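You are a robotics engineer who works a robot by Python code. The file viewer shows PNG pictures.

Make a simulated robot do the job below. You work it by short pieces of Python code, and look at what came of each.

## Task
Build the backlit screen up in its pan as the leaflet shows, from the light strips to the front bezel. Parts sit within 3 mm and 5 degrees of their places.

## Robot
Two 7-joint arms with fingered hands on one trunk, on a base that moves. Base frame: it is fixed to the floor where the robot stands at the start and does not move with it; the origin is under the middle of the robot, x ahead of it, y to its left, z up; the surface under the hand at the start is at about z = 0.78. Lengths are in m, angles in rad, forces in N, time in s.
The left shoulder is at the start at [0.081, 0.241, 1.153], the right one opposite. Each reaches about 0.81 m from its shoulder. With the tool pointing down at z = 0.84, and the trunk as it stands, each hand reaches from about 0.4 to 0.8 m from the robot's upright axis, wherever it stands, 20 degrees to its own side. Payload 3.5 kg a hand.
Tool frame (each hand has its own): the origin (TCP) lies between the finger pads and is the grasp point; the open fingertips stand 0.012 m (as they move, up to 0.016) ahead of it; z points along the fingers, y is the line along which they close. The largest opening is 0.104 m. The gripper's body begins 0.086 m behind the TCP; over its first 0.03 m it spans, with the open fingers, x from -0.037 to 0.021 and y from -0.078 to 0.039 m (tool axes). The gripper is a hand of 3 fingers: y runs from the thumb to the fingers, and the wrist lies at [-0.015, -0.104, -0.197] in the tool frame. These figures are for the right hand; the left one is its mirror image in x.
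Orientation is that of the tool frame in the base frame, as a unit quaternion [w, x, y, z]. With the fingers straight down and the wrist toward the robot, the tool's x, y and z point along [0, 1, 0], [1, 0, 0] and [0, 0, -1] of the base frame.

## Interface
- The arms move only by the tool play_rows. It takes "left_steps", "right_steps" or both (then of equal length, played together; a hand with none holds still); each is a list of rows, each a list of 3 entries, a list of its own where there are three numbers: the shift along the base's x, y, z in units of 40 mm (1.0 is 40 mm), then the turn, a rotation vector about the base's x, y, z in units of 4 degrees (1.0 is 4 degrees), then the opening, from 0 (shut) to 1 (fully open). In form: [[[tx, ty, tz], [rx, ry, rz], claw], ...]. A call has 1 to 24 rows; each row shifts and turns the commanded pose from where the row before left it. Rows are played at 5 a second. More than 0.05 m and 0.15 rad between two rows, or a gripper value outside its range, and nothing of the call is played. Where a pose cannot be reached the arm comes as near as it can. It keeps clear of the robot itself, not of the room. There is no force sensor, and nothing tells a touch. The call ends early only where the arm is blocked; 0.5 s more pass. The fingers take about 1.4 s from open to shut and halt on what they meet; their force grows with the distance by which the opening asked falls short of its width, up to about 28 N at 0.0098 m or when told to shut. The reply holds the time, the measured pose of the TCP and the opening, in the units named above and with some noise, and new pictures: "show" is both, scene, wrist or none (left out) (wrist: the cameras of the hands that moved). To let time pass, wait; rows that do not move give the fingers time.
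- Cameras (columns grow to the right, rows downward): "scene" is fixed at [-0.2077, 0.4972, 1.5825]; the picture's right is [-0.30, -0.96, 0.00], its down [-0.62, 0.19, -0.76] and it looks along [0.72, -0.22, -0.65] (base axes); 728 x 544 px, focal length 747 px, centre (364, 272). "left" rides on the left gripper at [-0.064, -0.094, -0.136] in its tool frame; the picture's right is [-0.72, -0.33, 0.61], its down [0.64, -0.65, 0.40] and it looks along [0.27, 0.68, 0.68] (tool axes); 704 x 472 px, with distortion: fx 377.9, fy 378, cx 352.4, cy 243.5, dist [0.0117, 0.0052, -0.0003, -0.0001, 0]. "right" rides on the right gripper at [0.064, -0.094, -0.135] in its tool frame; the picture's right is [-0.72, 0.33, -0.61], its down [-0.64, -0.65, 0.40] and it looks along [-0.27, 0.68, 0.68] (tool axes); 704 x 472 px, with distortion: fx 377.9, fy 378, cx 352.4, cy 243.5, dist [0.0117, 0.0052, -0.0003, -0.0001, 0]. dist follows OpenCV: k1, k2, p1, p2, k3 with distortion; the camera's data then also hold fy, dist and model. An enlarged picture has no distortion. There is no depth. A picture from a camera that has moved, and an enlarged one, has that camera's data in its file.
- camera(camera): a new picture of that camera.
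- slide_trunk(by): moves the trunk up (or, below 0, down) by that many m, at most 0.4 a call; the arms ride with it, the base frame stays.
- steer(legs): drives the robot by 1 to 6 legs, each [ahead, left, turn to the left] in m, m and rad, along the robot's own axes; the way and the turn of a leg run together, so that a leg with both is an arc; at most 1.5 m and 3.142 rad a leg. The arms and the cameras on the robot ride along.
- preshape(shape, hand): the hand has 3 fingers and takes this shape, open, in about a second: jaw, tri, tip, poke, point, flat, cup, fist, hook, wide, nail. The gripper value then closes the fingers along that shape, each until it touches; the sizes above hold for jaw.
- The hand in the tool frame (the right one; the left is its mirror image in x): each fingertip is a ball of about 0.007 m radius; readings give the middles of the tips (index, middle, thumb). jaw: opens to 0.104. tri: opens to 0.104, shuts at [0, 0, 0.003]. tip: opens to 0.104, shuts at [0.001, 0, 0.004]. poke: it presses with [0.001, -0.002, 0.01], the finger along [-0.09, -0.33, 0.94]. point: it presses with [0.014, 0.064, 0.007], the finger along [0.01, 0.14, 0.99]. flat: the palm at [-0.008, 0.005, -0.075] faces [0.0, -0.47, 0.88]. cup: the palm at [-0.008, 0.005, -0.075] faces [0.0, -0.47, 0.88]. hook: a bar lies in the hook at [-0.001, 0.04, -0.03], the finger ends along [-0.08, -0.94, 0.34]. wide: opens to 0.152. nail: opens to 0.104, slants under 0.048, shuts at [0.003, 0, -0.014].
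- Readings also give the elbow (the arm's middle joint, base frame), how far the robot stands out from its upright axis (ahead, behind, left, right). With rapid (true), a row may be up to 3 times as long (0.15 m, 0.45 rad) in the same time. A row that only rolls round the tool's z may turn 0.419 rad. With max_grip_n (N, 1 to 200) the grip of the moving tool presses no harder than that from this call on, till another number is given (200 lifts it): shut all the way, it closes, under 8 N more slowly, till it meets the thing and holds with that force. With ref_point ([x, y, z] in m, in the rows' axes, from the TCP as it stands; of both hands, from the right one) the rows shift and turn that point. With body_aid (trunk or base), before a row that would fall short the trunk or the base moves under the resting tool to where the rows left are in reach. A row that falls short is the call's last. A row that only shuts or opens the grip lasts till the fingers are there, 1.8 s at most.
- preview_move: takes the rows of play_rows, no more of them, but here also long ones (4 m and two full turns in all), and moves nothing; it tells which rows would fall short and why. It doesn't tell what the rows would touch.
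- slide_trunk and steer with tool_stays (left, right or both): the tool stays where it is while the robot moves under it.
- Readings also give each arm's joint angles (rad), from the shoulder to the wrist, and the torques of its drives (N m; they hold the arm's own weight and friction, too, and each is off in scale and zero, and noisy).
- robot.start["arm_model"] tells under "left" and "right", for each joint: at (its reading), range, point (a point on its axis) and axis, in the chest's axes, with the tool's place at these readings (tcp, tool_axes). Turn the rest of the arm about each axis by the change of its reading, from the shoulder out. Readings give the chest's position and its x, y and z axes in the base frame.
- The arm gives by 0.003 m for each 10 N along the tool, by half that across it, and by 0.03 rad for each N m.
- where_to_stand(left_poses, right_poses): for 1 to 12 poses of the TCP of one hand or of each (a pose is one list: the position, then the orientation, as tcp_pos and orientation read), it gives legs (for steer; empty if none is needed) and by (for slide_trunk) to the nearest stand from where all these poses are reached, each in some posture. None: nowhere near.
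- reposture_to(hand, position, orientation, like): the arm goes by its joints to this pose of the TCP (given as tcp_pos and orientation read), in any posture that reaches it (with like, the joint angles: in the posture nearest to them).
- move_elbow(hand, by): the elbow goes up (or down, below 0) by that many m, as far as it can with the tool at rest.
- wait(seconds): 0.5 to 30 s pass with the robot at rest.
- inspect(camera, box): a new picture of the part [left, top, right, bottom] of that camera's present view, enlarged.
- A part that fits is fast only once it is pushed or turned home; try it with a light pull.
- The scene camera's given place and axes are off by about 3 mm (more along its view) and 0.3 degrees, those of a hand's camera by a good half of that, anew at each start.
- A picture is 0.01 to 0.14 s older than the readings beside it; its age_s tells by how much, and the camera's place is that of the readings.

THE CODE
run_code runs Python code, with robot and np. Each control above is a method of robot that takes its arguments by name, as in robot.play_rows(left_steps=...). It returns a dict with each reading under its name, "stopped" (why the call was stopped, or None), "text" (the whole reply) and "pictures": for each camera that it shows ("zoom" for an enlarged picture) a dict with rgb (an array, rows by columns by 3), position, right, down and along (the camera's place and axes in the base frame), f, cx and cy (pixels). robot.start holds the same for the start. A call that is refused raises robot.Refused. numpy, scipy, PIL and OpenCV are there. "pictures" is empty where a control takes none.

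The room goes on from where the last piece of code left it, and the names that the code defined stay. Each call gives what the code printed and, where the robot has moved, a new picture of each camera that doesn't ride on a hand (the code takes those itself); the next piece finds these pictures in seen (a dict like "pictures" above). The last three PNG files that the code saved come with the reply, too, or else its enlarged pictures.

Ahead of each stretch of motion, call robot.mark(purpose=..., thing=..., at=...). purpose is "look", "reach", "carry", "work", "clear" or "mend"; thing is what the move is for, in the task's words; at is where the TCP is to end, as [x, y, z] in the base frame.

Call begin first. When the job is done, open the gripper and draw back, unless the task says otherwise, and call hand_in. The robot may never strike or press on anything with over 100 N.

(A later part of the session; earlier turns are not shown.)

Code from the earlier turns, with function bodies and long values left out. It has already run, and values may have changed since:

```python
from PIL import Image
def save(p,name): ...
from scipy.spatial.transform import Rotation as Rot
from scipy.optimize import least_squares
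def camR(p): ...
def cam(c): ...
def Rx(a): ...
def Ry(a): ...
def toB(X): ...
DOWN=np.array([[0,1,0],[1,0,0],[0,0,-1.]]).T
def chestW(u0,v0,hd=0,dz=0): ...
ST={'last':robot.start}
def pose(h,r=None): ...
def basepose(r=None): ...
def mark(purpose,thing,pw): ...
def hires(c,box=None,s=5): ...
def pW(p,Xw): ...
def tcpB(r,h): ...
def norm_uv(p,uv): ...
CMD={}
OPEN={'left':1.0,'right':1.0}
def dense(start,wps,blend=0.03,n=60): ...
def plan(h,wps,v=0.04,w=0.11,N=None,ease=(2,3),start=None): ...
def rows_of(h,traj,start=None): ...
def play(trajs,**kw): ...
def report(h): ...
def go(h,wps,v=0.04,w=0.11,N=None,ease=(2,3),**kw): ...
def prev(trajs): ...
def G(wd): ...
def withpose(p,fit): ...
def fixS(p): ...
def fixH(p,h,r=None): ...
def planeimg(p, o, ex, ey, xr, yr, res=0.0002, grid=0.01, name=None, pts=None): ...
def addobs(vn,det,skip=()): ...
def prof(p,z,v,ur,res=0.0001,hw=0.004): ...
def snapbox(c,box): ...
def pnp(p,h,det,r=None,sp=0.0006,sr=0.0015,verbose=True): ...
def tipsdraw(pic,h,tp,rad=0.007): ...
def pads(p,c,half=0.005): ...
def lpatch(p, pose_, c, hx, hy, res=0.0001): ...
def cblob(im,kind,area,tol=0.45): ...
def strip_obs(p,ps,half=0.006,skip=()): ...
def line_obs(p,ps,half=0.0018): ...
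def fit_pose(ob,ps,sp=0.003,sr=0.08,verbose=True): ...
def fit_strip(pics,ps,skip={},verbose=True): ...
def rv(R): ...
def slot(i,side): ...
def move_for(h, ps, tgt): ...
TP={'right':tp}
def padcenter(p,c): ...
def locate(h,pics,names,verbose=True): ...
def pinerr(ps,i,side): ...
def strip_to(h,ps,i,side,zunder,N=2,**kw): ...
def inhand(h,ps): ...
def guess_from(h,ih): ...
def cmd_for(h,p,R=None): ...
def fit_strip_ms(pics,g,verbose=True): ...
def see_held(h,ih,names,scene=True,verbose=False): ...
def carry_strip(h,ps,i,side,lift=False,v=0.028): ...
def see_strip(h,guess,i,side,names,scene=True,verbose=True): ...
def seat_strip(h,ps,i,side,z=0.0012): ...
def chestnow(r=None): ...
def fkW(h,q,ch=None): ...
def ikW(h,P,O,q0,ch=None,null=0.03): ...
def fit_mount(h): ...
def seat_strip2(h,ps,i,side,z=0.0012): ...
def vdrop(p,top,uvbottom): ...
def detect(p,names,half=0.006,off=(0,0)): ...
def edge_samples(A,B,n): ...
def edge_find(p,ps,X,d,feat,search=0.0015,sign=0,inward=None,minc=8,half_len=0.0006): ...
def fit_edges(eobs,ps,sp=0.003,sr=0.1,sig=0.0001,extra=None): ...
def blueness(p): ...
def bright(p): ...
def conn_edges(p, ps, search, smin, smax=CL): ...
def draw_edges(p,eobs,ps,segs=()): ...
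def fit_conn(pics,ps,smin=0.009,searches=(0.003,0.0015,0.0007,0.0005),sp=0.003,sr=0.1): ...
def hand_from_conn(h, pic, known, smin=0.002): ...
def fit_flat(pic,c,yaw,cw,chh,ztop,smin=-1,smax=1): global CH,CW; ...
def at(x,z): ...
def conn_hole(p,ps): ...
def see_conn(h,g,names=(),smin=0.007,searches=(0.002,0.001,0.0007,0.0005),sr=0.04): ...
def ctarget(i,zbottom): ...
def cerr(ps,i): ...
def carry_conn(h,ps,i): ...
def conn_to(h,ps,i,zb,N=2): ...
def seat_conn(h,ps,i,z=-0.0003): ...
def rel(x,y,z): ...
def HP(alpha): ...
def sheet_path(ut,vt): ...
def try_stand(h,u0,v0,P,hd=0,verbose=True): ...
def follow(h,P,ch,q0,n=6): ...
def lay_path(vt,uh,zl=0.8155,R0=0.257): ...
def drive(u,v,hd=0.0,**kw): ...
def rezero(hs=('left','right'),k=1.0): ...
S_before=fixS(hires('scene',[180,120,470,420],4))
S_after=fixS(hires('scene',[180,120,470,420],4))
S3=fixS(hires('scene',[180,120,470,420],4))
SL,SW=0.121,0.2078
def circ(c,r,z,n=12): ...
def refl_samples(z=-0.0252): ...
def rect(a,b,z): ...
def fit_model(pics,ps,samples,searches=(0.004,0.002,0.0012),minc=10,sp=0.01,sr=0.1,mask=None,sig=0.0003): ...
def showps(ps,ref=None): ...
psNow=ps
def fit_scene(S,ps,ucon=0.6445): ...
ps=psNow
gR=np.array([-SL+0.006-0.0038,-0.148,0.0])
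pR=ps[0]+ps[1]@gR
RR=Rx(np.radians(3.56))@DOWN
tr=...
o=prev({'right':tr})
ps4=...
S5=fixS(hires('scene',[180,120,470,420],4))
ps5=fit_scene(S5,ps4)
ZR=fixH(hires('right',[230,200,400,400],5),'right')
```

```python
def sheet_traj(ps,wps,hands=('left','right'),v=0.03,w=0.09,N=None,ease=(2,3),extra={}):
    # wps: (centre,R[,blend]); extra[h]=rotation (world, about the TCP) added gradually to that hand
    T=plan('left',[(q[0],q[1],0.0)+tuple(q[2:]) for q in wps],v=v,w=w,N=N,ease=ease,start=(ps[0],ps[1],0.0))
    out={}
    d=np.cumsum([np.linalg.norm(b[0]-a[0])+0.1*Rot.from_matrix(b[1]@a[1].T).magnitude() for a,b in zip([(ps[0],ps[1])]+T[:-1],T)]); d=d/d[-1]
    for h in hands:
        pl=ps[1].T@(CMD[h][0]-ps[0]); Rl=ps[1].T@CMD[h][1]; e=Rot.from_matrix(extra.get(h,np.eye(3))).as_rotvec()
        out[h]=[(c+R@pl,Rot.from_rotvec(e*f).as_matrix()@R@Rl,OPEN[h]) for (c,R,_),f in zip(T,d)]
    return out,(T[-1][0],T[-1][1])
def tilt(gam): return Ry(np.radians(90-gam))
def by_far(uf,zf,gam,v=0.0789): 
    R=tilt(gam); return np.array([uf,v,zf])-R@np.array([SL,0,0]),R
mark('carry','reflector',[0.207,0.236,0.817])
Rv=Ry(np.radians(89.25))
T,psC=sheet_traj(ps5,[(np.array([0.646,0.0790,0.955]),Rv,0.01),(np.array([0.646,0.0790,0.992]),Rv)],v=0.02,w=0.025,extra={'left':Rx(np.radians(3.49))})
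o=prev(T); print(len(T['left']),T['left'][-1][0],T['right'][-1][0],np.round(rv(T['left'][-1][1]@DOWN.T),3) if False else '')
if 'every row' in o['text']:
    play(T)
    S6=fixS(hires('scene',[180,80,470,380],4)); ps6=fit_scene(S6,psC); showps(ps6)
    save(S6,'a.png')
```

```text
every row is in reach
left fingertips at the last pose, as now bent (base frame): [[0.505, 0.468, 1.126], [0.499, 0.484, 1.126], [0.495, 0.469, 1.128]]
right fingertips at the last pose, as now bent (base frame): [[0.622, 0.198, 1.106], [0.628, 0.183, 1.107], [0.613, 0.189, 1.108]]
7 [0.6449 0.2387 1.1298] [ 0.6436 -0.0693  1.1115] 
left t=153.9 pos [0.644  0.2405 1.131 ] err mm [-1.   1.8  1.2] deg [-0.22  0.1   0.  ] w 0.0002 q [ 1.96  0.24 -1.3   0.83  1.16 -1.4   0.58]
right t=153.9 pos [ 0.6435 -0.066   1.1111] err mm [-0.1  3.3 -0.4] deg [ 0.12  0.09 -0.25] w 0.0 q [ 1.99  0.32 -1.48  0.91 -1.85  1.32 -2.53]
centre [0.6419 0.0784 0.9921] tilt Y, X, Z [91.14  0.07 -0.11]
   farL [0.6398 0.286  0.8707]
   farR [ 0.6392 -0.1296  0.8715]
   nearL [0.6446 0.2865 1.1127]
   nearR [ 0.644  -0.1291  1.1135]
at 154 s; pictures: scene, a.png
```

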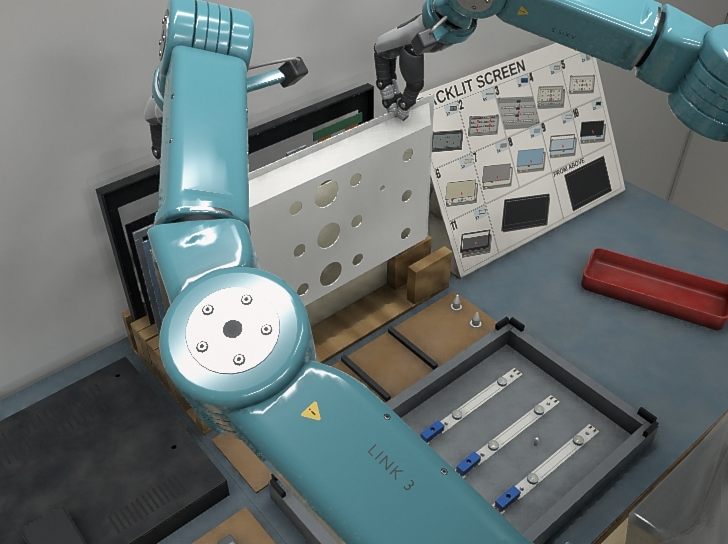

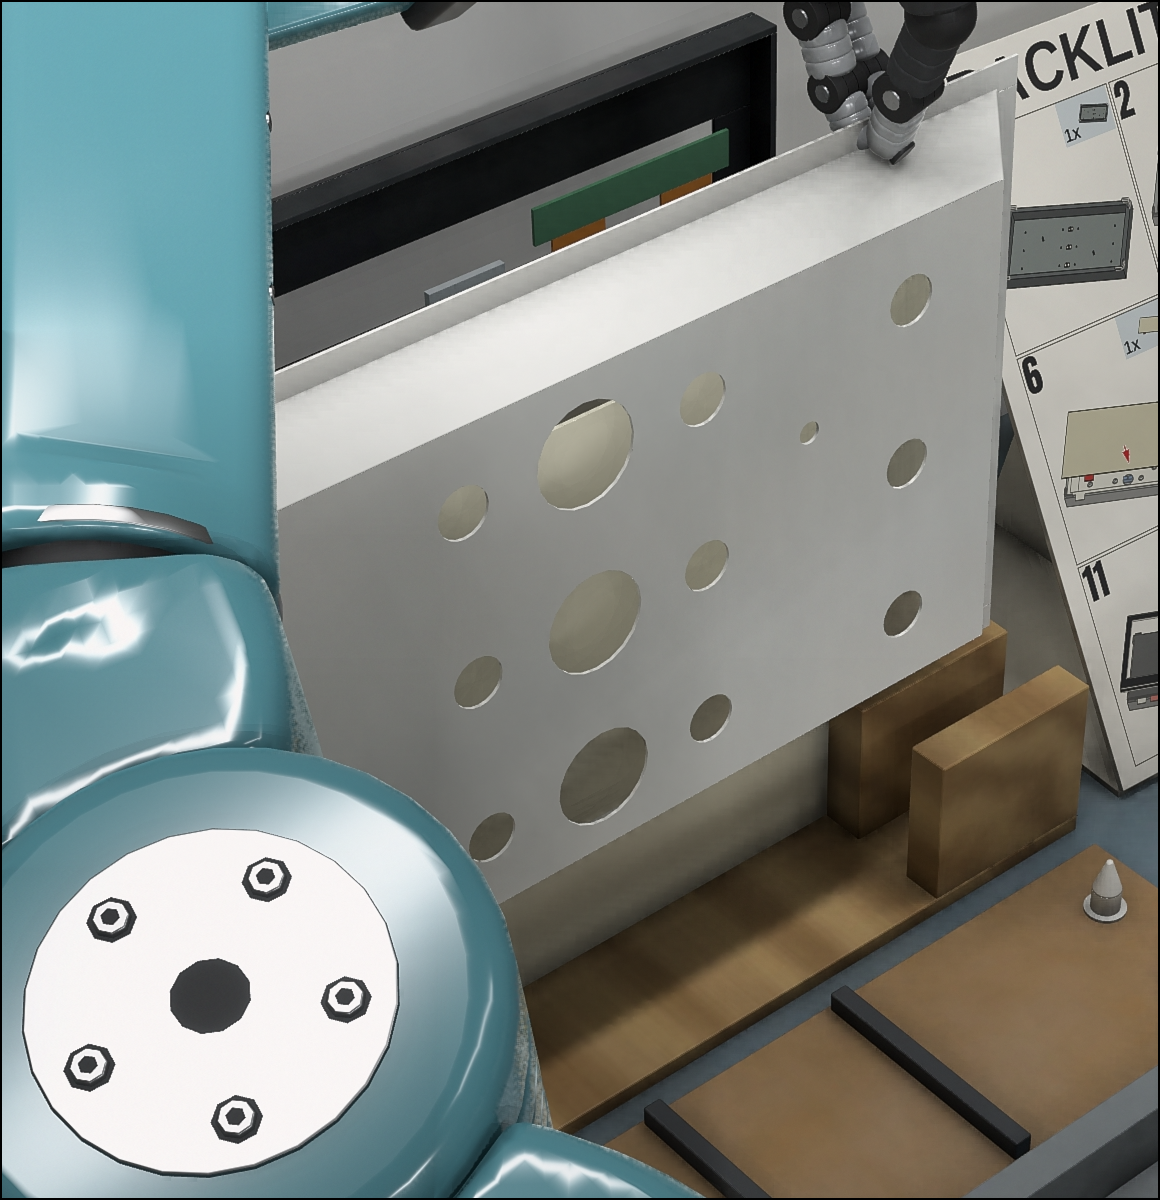

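```python
ps=ps6
HS={h:(ps[1].T@(CMD[h][0]-ps[0]),ps[1].T@CMD[h][1]) for h in ('left','right')}; print(HS)
def handpath(h,poses): return [(c+R@HS[h][0],R@HS[h][1]) for c,R in poses]
for u0,v0 in ((-0.28,0.095),(-0.30,0.095),(-0.30,0.04),(-0.33,0.08)):
    du=u0-basepose()[0]; dv=v0-basepose()[1]
    poses=[(ps[0]+[du,dv,0],ps[1])]+[by_far(0.463,0.83,g) for g in (15,20,25,30,35,40,45)]
    for h in ('left','right'):
        o=follow(h,handpath(h,poses),chestW(u0,v0),ST['last'][h+'_joint angles'])
        print(u0,v0,h,[(float(x[1]),float(x[2]),float(x[0][4])) for x in o])
```

```text
{'left': (array([-0.138 ,  0.16  ,  0.0001]), array([[-0.0019, -0.0193,  0.9998],
       [ 1.    ,  0.0019,  0.0019],
       [-0.0019,  0.9998,  0.0193]])), 'right': (array([-0.1191, -0.148 , -0.0005]), array([[-0.0031, -0.0193,  0.9998],
       [ 1.    ,  0.0018,  0.0031],
       [-0.0019,  0.9998,  0.0193]]))}
-0.28 0.095 left [(0.0, 0.62, 1.22), (0.0, 0.76, 0.89), (0.0, 0.73, 0.75), (0.0, 0.6, 0.6), (0.0, 0.46, 0.43), (0.0, 0.34, 0.25), (0.0, 0.25, 0.05), (0.0, 0.2, -0.18)]
-0.28 0.095 right [(0.0, 0.49, -1.75), (0.0, 0.69, -2.18), (0.0, 0.51, -2.35), (0.0, 0.34, -2.53), (0.0, 0.15, -2.71), (0.0096, 0.0, -2.86), (0.0501, 0.0, -2.86), (0.0537, 0.0, -2.86)]
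-0.3 0.095 left [(0.0, 0.62, 1.22), (0.0, 0.8, 0.89), (0.0, 0.77, 0.75), (0.0, 0.69, 0.59), (0.0, 0.54, 0.43), (0.0, 0.42, 0.25), (0.0, 0.33, 0.05), (0.0, 0.27, -0.17)]
-0.3 0.095 right [(0.0, 0.49, -1.75), (0.0, 0.71, -2.15), (0.0, 0.53, -2.33), (0.0, 0.35, -2.51), (0.0, 0.16, -2.7), (0.0071, 0.0, -2.86), (0.05, 0.0, -2.86), (0.0568, 0.0, -2.86)]
-0.3 0.04 left [(0.0, 0.62, 1.22), (0.0, 0.84, 0.92), (0.0, 0.83, 0.78), (0.0, 0.65, 0.62), (0.0, 0.51, 0.45), (0.0, 0.39, 0.26), (0.0, 0.29, 0.06), (0.0, 0.23, -0.16)]
-0.3 0.04 right [(0.0, 0.49, -1.75), (0.0, 0.71, -2.16), (0.0, 0.54, -2.32), (0.0, 0.37, -2.49), (0.0, 0.2, -2.66), (0.0, 0.05, -2.82), (0.0116, 0.0, -2.86), (0.0127, 0.0, -2.86)]
-0.33 0.08 left [(0.0, 0.62, 1.22), (0.0, 0.87, 0.92), (0.0, 0.85, 0.76), (0.0, 0.82, 0.6), (0.0, 0.66, 0.43), (0.0, 0.54, 0.25), (0.0, 0.44, 0.06), (0.0, 0.37, -0.15)]
-0.33 0.08 right [(0.0, 0.49, -1.75), (0.0, 0.76, -2.1), (0.0, 0.57, -2.29), (0.0, 0.38, -2.48), (0.0, 0.19, -2.67), (0.0, 0.0, -2.86), (0.037, 0.0, -2.86), (0.0475, 0.0, -2.86)]
at 154 s; pictures: none, as the robot has not moved
```

```python
b0=basepose()
old={h:pose(h) for h in ('left','right')}; oldC=dict(CMD)
drive(-0.30,b0[1],0.0)
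S7=fixS(hires('scene',[230,150,700,544],3)); save(S7,'a.png')
save(cam('left'),'l.png'); save(cam('right'),'r.png')
```

```text
base [-0.3051  0.0944  0.0025] t 156.0
left [0.3977 0.2399 1.1282] meas-cmd mm [-2.9  0.8 -1.6] [-0.1  -0.09  0.21]
right [ 0.3982 -0.0658  1.1108] meas-cmd mm [-1.7  3.  -0.7] [ 0.12  0.09 -0.11]
at 156 s; pictures: scene, a.png, l.png, r.png
```

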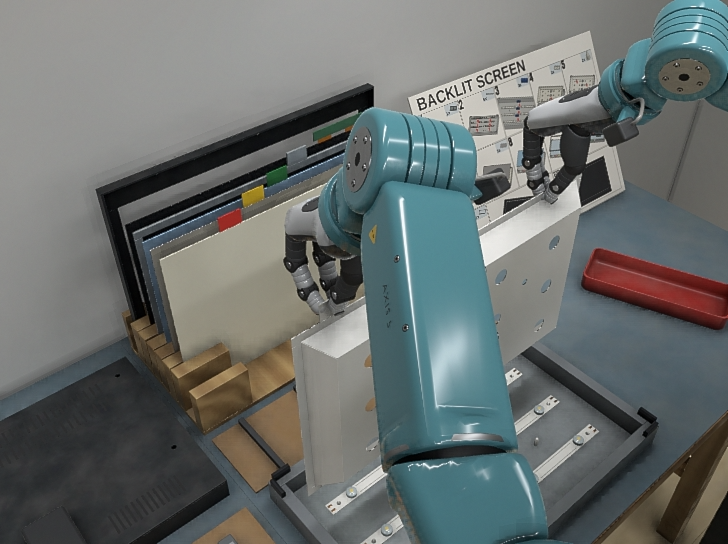

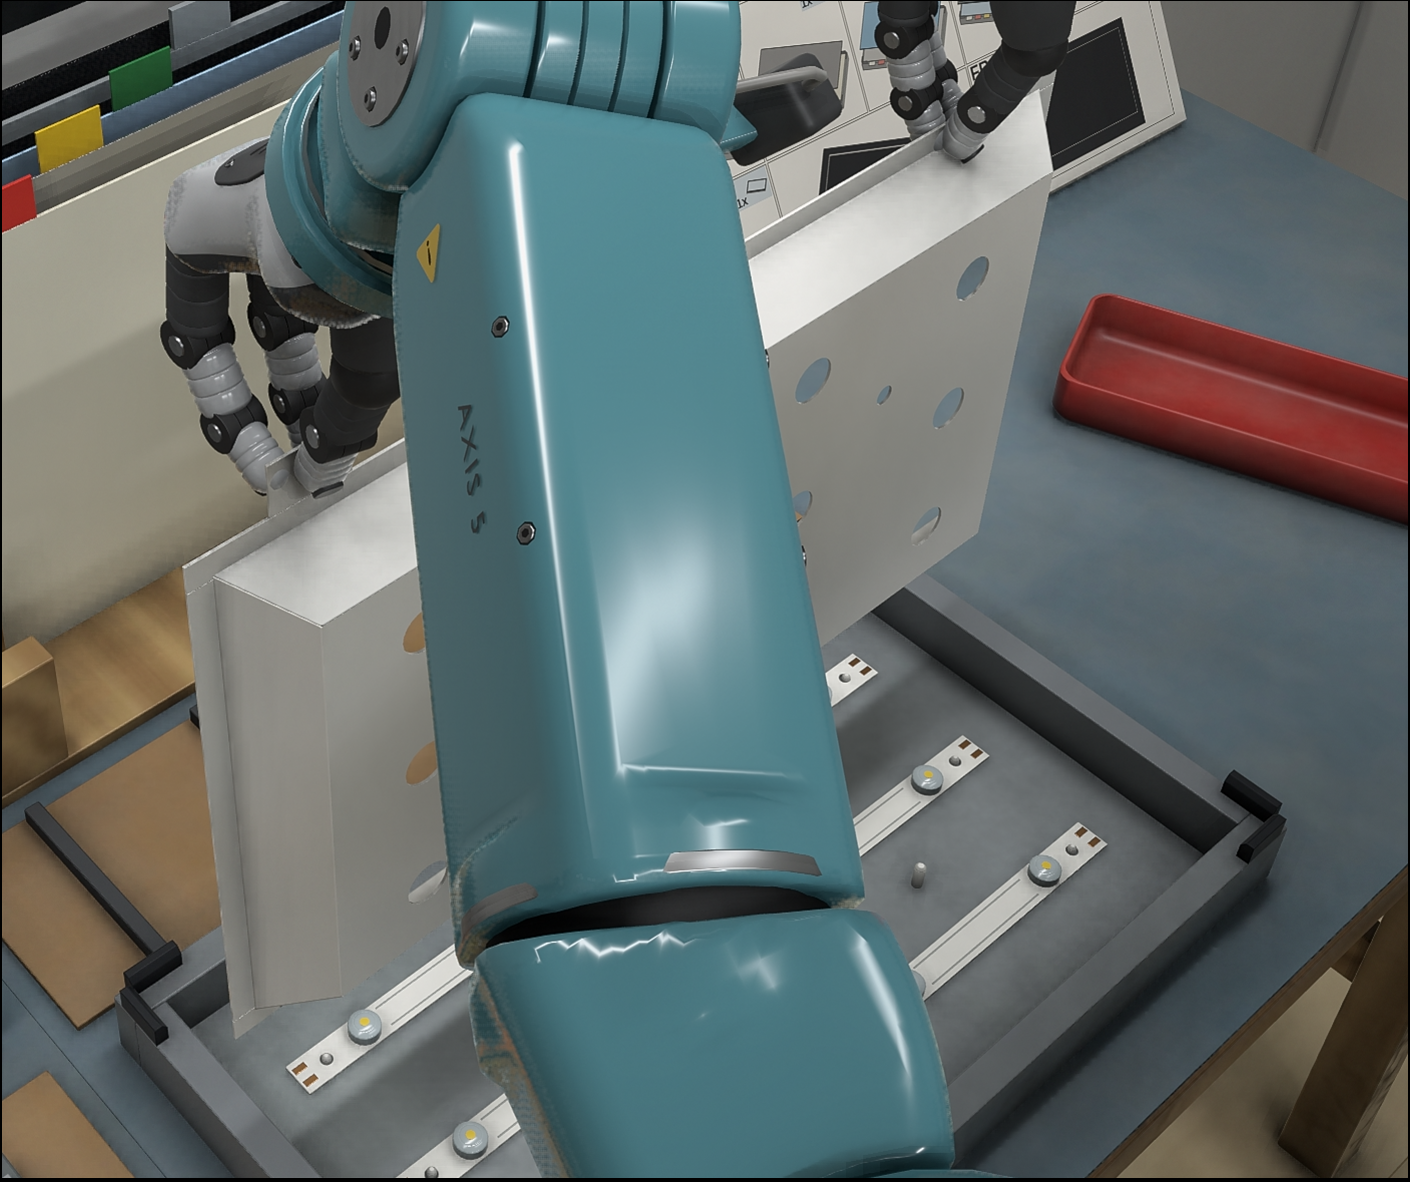

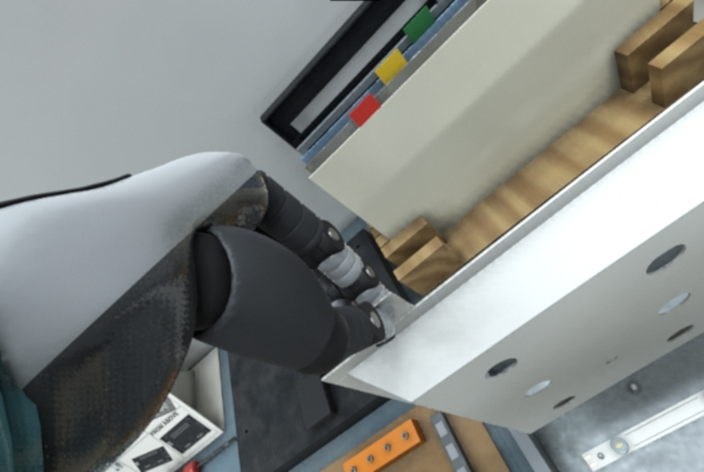

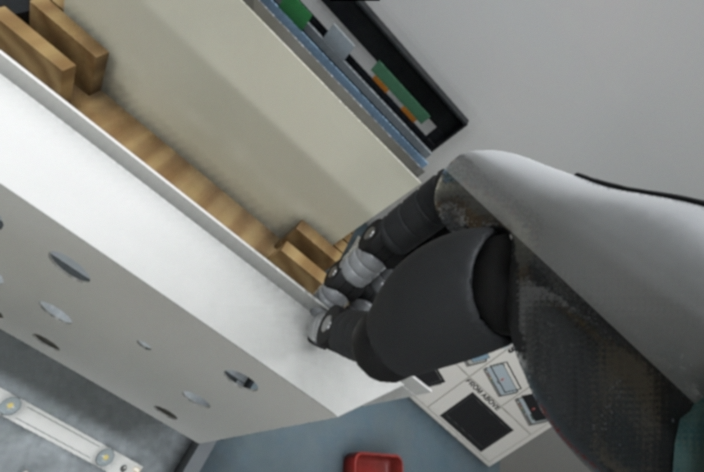

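```python
for h in ('left','right'): CMD[h]=(CMD[h][0]+[-0.0018,0,0],CMD[h][1])
def sheet_from_hands():
    A=[CMD[h][0] for h in ('left','right')]; R=CMD['right'][1]@HS['right'][1].T
    c=np.mean([CMD[h][0]-R@HS[h][0] for h in ('left','right')],0); return c,R
ps=sheet_from_hands(); showps(ps)
T,psC=sheet_traj(ps,[by_far(0.461,0.845,25)],v=0.025,w=0.07)
o=prev(T); print(len(T['left']))
if 'every row' in o['text']:
    play(T)
    S7=fixS(hires('scene',[230,150,700,544],3)); 
    ZL=fixH(hires('left',[300,100,704,472],3),'left'); ZR=fixH(hires('right',[0,100,420,472],3),'right')
    segs=rect(SL,SW,0)+rect(0.0935,0.178,-0.026)
    Image.fromarray(draw_edges(S7,[],psC,segs)).save('a.png'); Image.fromarray(draw_edges(ZL,[],psC,segs)).save('b.png'); Image.fromarray(draw_edges(ZR,[],psC,segs)).save('c.png')
```

```text
centre [0.3961 0.0788 0.9921] tilt Y, X, Z [91.14 -0.04 -0.11]
   farL [0.3936 0.2864 0.8707]
   farR [ 0.3939 -0.1292  0.8715]
   nearL [0.3984 0.2869 1.1127]
   nearR [ 0.3987 -0.1287  1.1135]
every row is in reach
left fingertips at the last pose, as now bent (base frame): [[0.237, 0.355, 1.078], [0.231, 0.371, 1.079], [0.226, 0.356, 1.076]]
right fingertips at the last pose, as now bent (base frame): [[0.36, 0.088, 1.06], [0.367, 0.074, 1.061], [0.353, 0.079, 1.057]]
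10
left t=159.0 pos [0.3495 0.2403 1.0808] err mm [-2.1  1.4  1. ] deg [-0.1   0.33  0.06] w 0.0002 q [ 1.77  0.64 -1.41  1.78  0.62 -1.28  1.22]
right t=159.0 pos [ 0.3587 -0.0649  1.0611] err mm [-0.4  4.2 -1.3] deg [ 0.05  0.31 -0.18] w 0.0 q [ 1.86  0.69 -1.59  1.77 -2.5   1.16 -1.84]
at 159 s; pictures: scene, a.png, b.png, c.png
```

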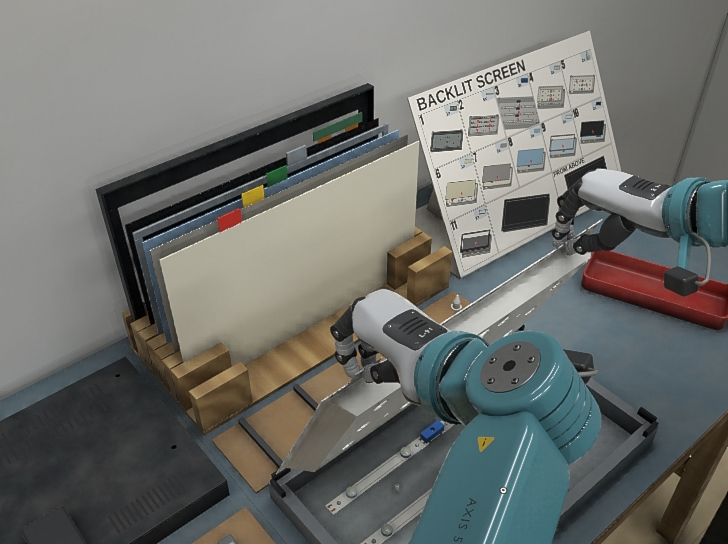

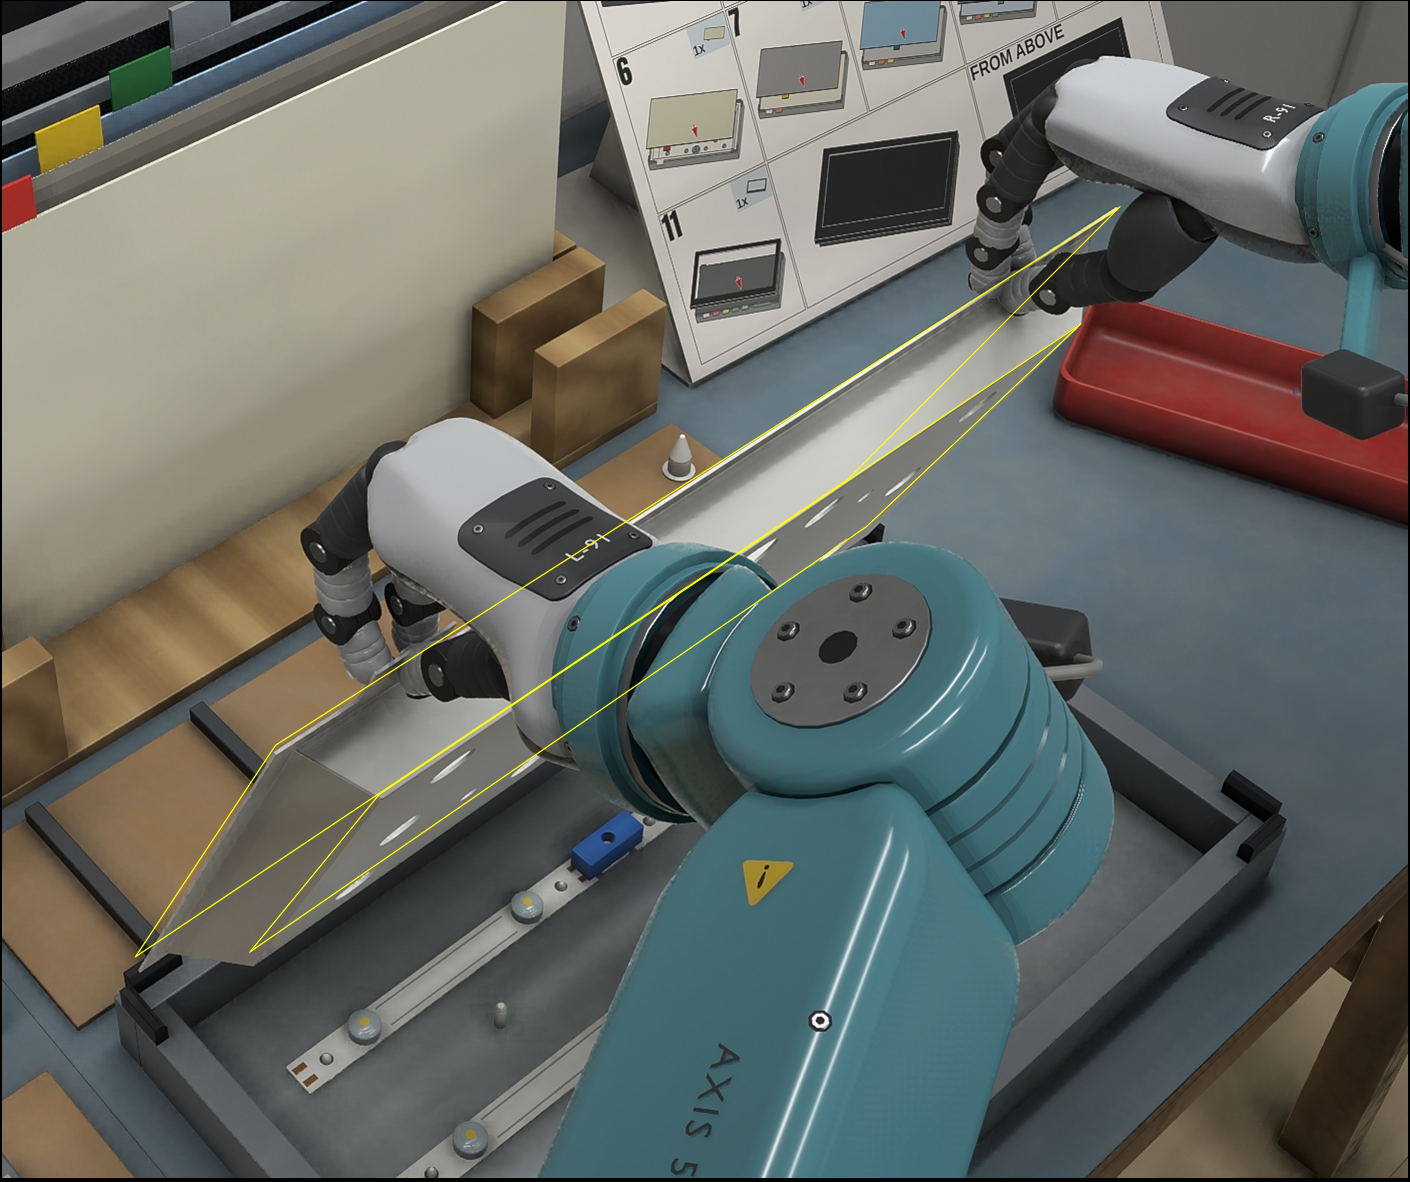

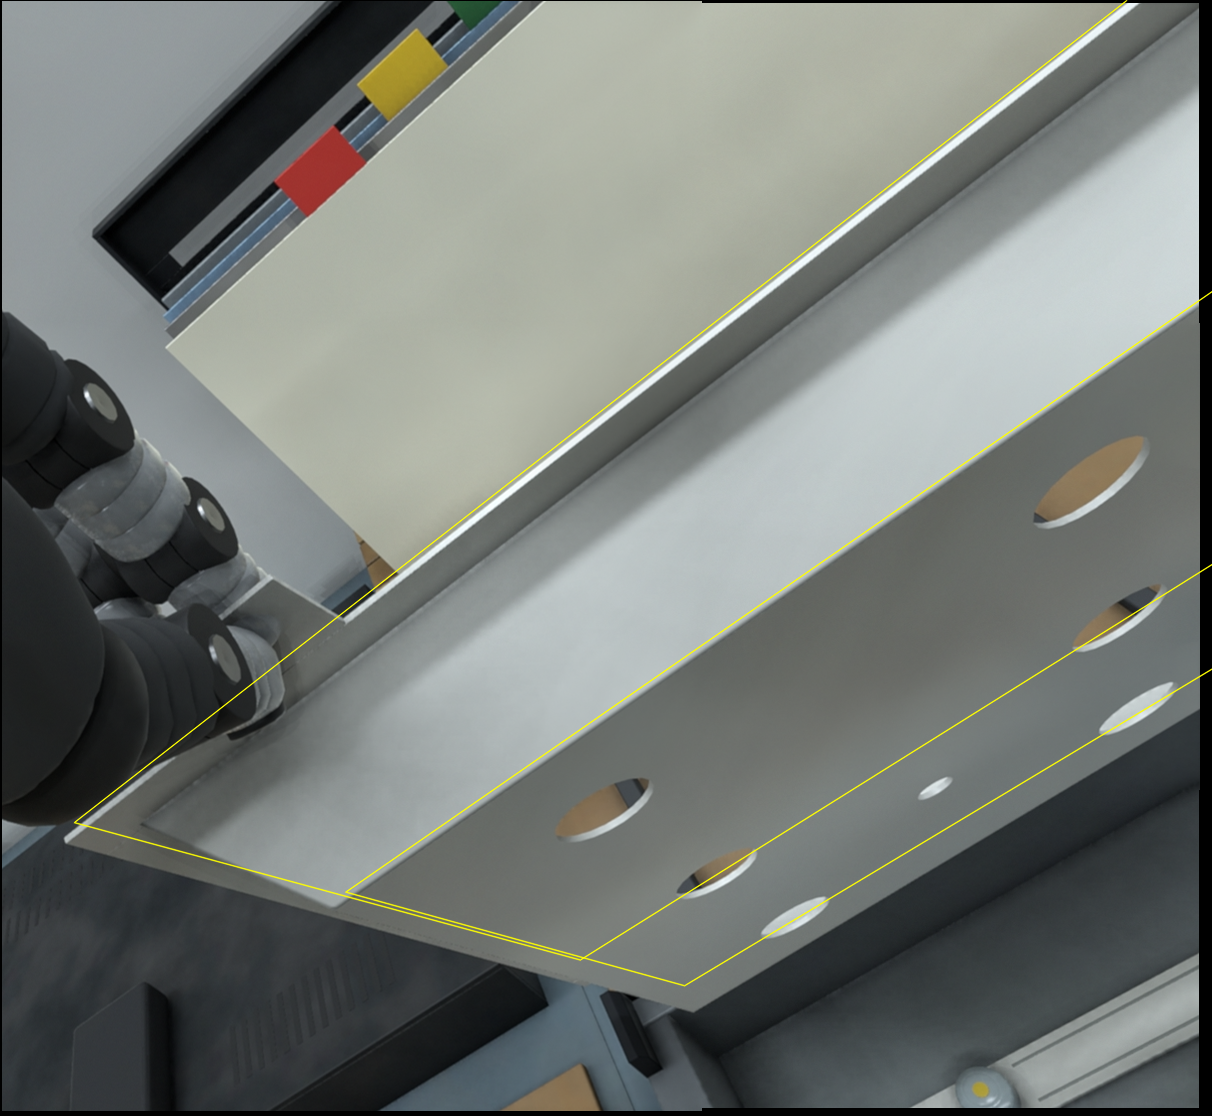

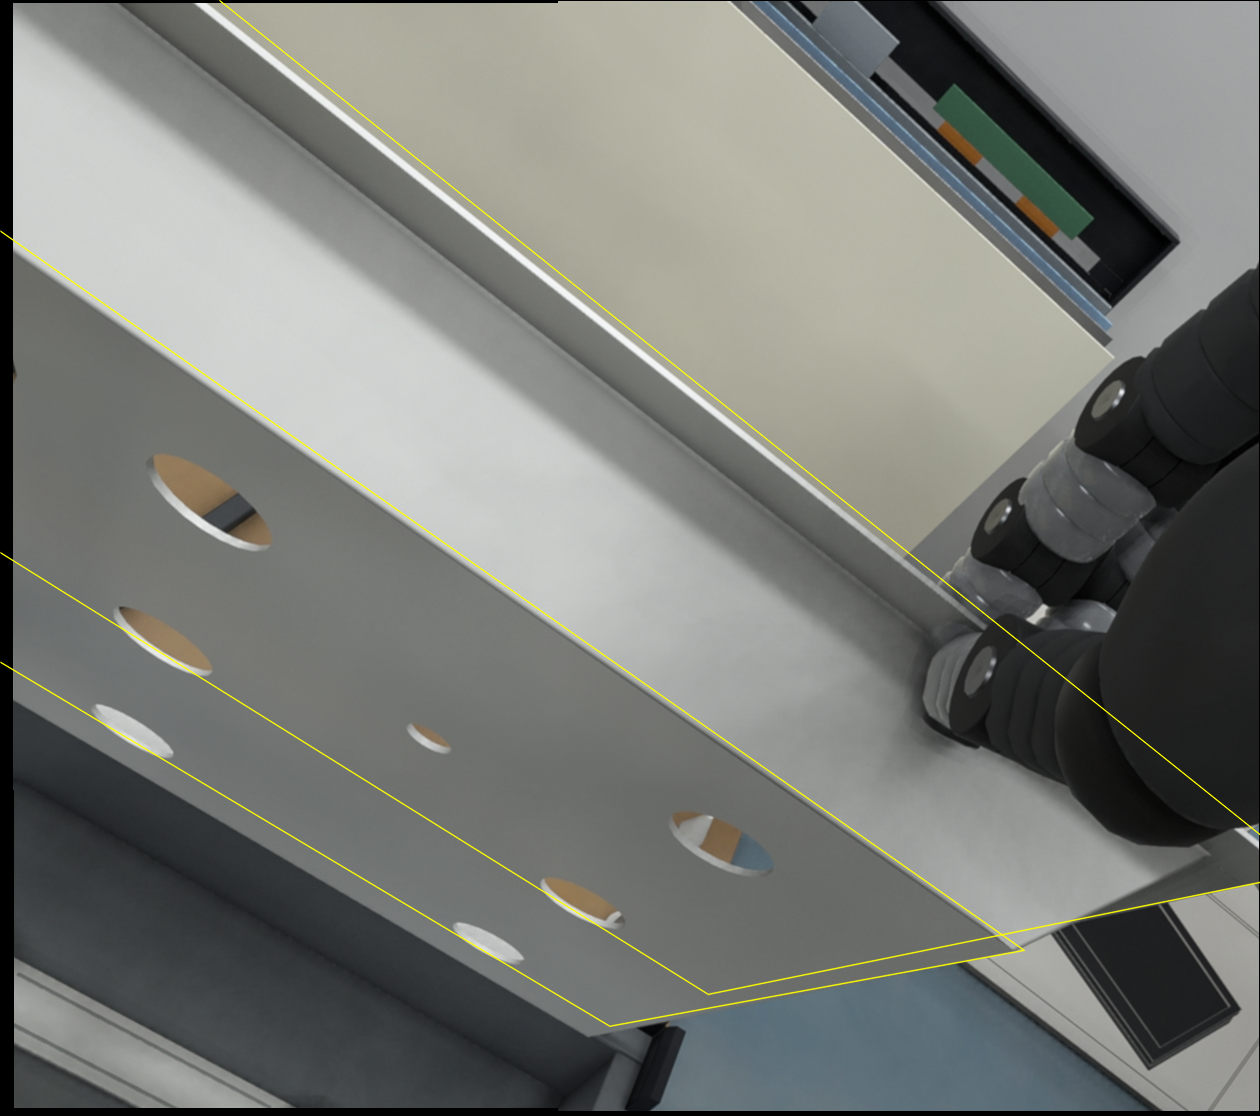

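```python
def fit_pts(obs,ps,sp=0.02,sr=0.2,verbose=True):
    def P(x): return ps[0]+x[:3],Rot.from_rotvec(x[3:]).as_matrix()@ps[1]
    def rs(x):
        t,R=P(x); out=[]
        for p,X,uv in obs:
            Xw=t+R@np.array(X,float); k=p['f']/(camR(p)[2]@(toB(Xw)-p['position'])); out.append((pW(p,Xw)-uv)/k)
        return np.concatenate(out)
    s=least_squares(lambda x:np.concatenate([rs(x)/0.0005,x[:3]/sp,x[3:]/sr]),np.zeros(6),x_scale=0.001)
    if verbose: print('res mm',np.round(np.linalg.norm(rs(s.x).reshape(-1,2),axis=1)*1e3,2))
    return P(s.x)
FL,FW,FZ=0.0935,0.178,-0.026
obs=[(S7,(-SL,SW,0),(276,750)),(S7,(SL,SW,0),(139,971)),(S7,(-FL,FW,FZ),(378,797)),(S7,(FL,FW,FZ),(253,965)),(S7,(-SL,-SW,0),(1118,209)),
(ZL,(-SL,SW,0),(66,839)),(ZL,(-FL,FW,FZ),(336,907)),(ZL,(FL,FW,FZ),(693,1011)),(ZR,(-FL,-FW,FZ),(1016,950)),(ZR,(FL,-FW,FZ),(592,1036))]
ps7=fit_pts(obs,psC); showps(ps7); showps(psC)
# close-ups of the far corners
A=fixS(snapbox('scene',[255,445,335,505])); 
def guides():
    S=[]
    for uu,su in ((0.465,-1),(0.221,1)):
        for vv,sv in ((0.2877,-1),(-0.130,1)):
            for z in (0.8147,0.8247):
                S+=[((uu,vv,z),(uu+su*0.019,vv,z)),((uu,vv,z),(uu,vv+sv*0.019,z))]
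    return S
I4=(np.zeros(3),np.eye(3))
Image.fromarray(draw_edges(dict(A,rgb=draw_edges(A,[],I4,guides())),[],ps7,rect(SL,SW,0))).save('a.png')
B=fixH(snapbox('left',[470,405,570,472]),'left'); Image.fromarray(draw_edges(dict(B,rgb=draw_edges(B,[],I4,guides())),[],ps7,segs)).save('b.png')
C=fixH(snapbox('right',[160,405,260,472]),'right'); Image.fromarray(draw_edges(dict(C,rgb=draw_edges(C,[],I4,guides())),[],ps7,segs)).save('c.png')
```

```text
res mm [0.4  0.43 1.25 0.51 0.36 0.81 0.41 1.42 0.04 0.72]
centre [0.4067 0.0809 0.9538] tilt Y, X, Z [66.06 -0.19  0.17]
   farL [0.4549 0.2891 0.8435]
   farR [ 0.4567 -0.1265  0.8429]
   nearL [0.3567 0.2883 1.0647]
   nearR [ 0.3585 -0.1273  1.0641]
centre [0.4099 0.0789 0.9547] tilt Y, X, Z [65.  0.  0.]
   farL [0.461  0.2867 0.845 ]
   farR [ 0.461  -0.1289  0.845 ]
   nearL [0.3587 0.2867 1.0643]
   nearR [ 0.3587 -0.1289  1.0643]
at 159 s; pictures: a.png, b.png, c.png
```

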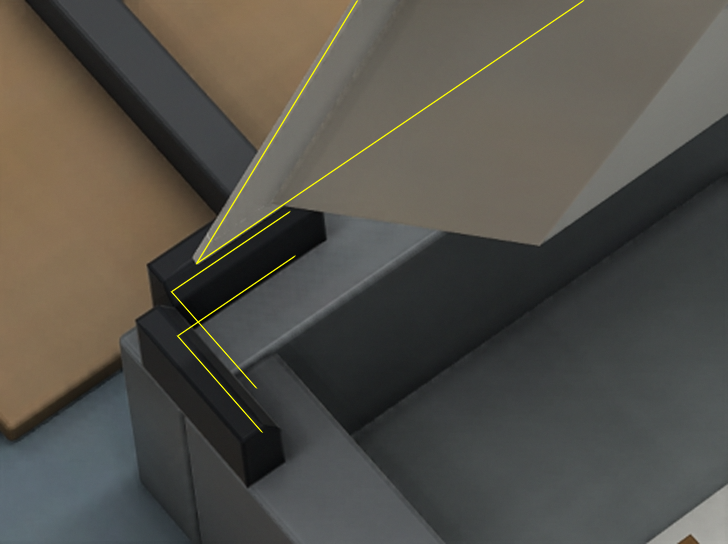

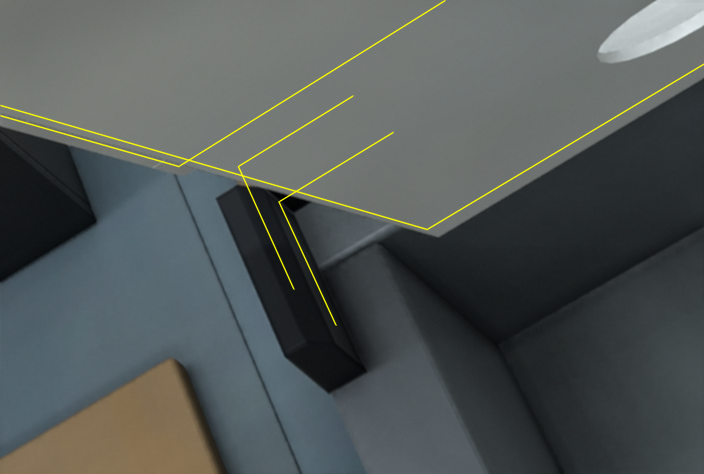

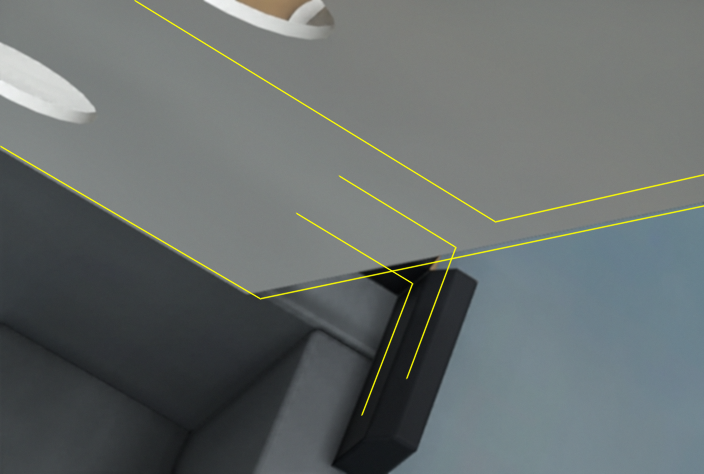

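```python
T,psC=sheet_traj(ps7,[by_far(0.4605,0.829,24,v=0.0789)],v=0.008,w=0.03,ease=(1,2))
play(T)
def fit_edges_multi(pics,ps,samps,searches=(0.002,0.0012),minc=6,sp=0.003,sr=0.02):
    return fit_model(pics,ps,samps,searches=searches,minc=minc,sp=sp,sr=sr)
S7=fixS(hires('scene',[230,150,700,544],3)); 
A=fixS(snapbox('scene',[255,445,335,505])); 
Image.fromarray(draw_edges(dict(A,rgb=draw_edges(A,[],I4,guides())),[],psC,segs)).save('a.png')
B=fixH(snapbox('left',[470,405,570,472]),'left'); C=fixH(snapbox('right',[160,405,260,472]),'right')
Image.fromarray(np.hstack([draw_edges(dict(X,rgb=draw_edges(X,[],I4,guides())),[],psC,segs) for X in (B,C)])).save('b.png')
Image.fromarray(draw_edges(S7,[],psC,segs)).save('c.png')
```

```text
left t=160.4 pos [0.3563 0.239  1.0649] err mm [-0.4  1.7 -0.3] deg [-0.33 -0.1   0.07] w 0.0002 q [ 1.74  0.63 -1.42  1.77  0.58 -1.26  1.24]
right t=160.4 pos [ 0.3638 -0.0672  1.0473] err mm [ 0.9  3.5 -1. ] deg [-0.01  0.58  0.09] w 0.0 q [ 1.83  0.69 -1.6   1.75 -2.53  1.14 -1.83]
at 160 s; pictures: scene, a.png, b.png, c.png
```

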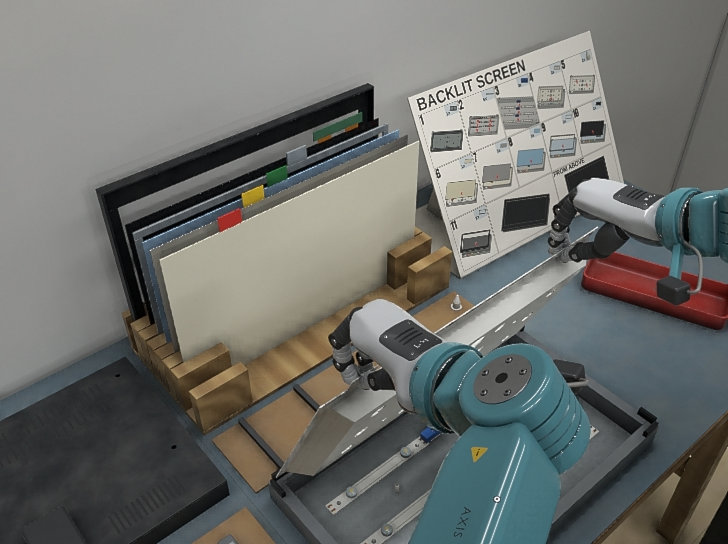

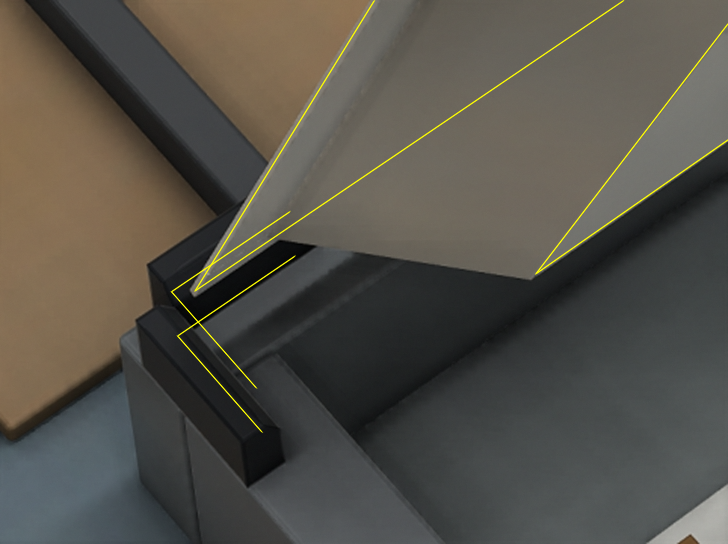

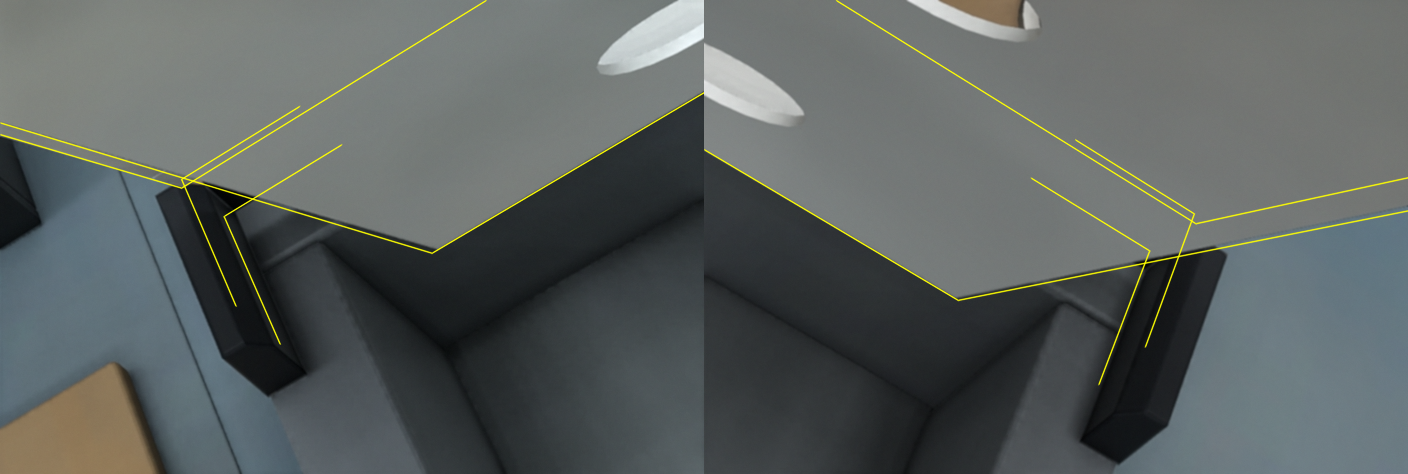

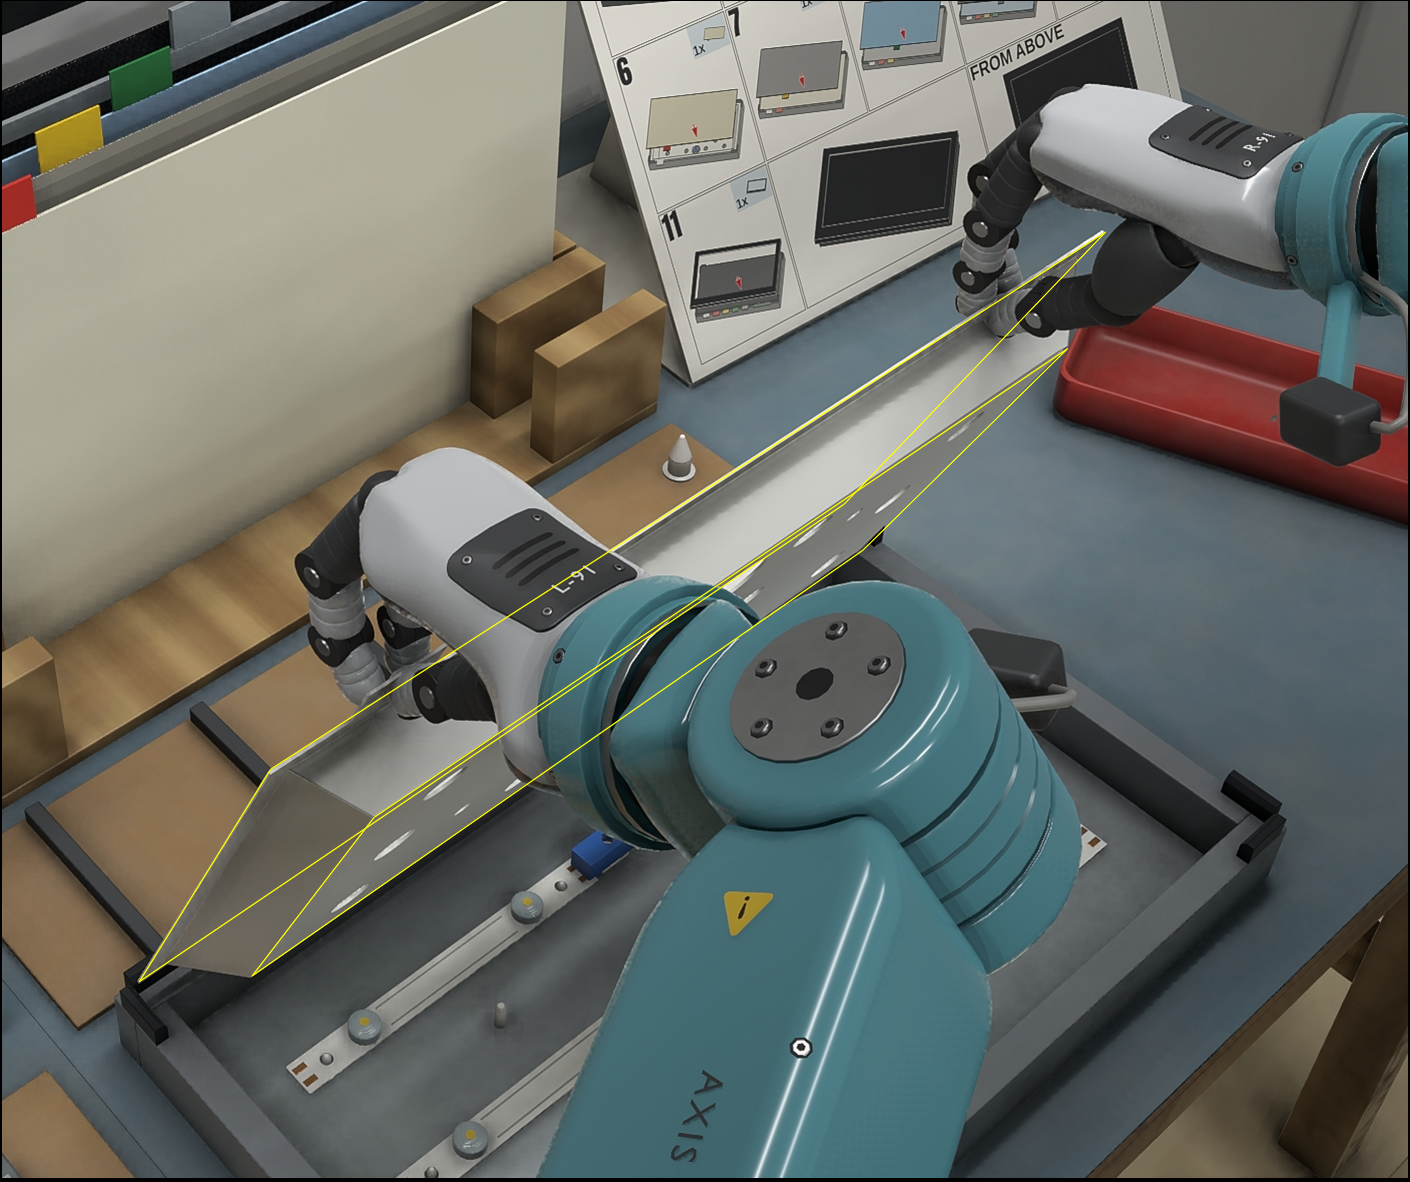

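```python
T,psC=sheet_traj(psC,[by_far(0.4612,0.8156,24,v=0.0789)],v=0.006,w=0.03,ease=(1,2))
play(T)
A=fixS(snapbox('scene',[255,445,335,505])); 
B=fixH(snapbox('left',[470,405,570,472]),'left'); C=fixH(snapbox('right',[160,405,260,472]),'right')
Image.fromarray(draw_edges(dict(A,rgb=draw_edges(A,[],I4,guides())),[],psC,segs)).save('a.png')
Image.fromarray(np.hstack([draw_edges(dict(X,rgb=draw_edges(X,[],I4,guides())),[],psC,segs) for X in (B,C)])).save('b.png')
print(ST['last']['left_joint torques'],ST['last']['right_joint torques'])
```

```text
left t=161.4 pos [0.3558 0.2391 1.0512] err mm [-1.6  1.8 -0.6] deg [-0.3   0.05  0.08] w 0.0002 q [ 1.71  0.63 -1.43  1.77  0.55 -1.25  1.25]
right t=161.4 pos [ 0.3652 -0.0671  1.0342] err mm [ 1.6  3.6 -0.7] deg [-0.03  0.4   0.03] w 0.0 q [ 1.8   0.69 -1.61  1.75 -2.57  1.12 -1.81]
[13.64, 1.23, 6.58, -0.06, -0.88, 0.13, 0.01] [13.35, 0.77, 6.28, -0.23, -0.92, -0.04, 0.03]
at 161 s; pictures: scene, a.png, b.png
```

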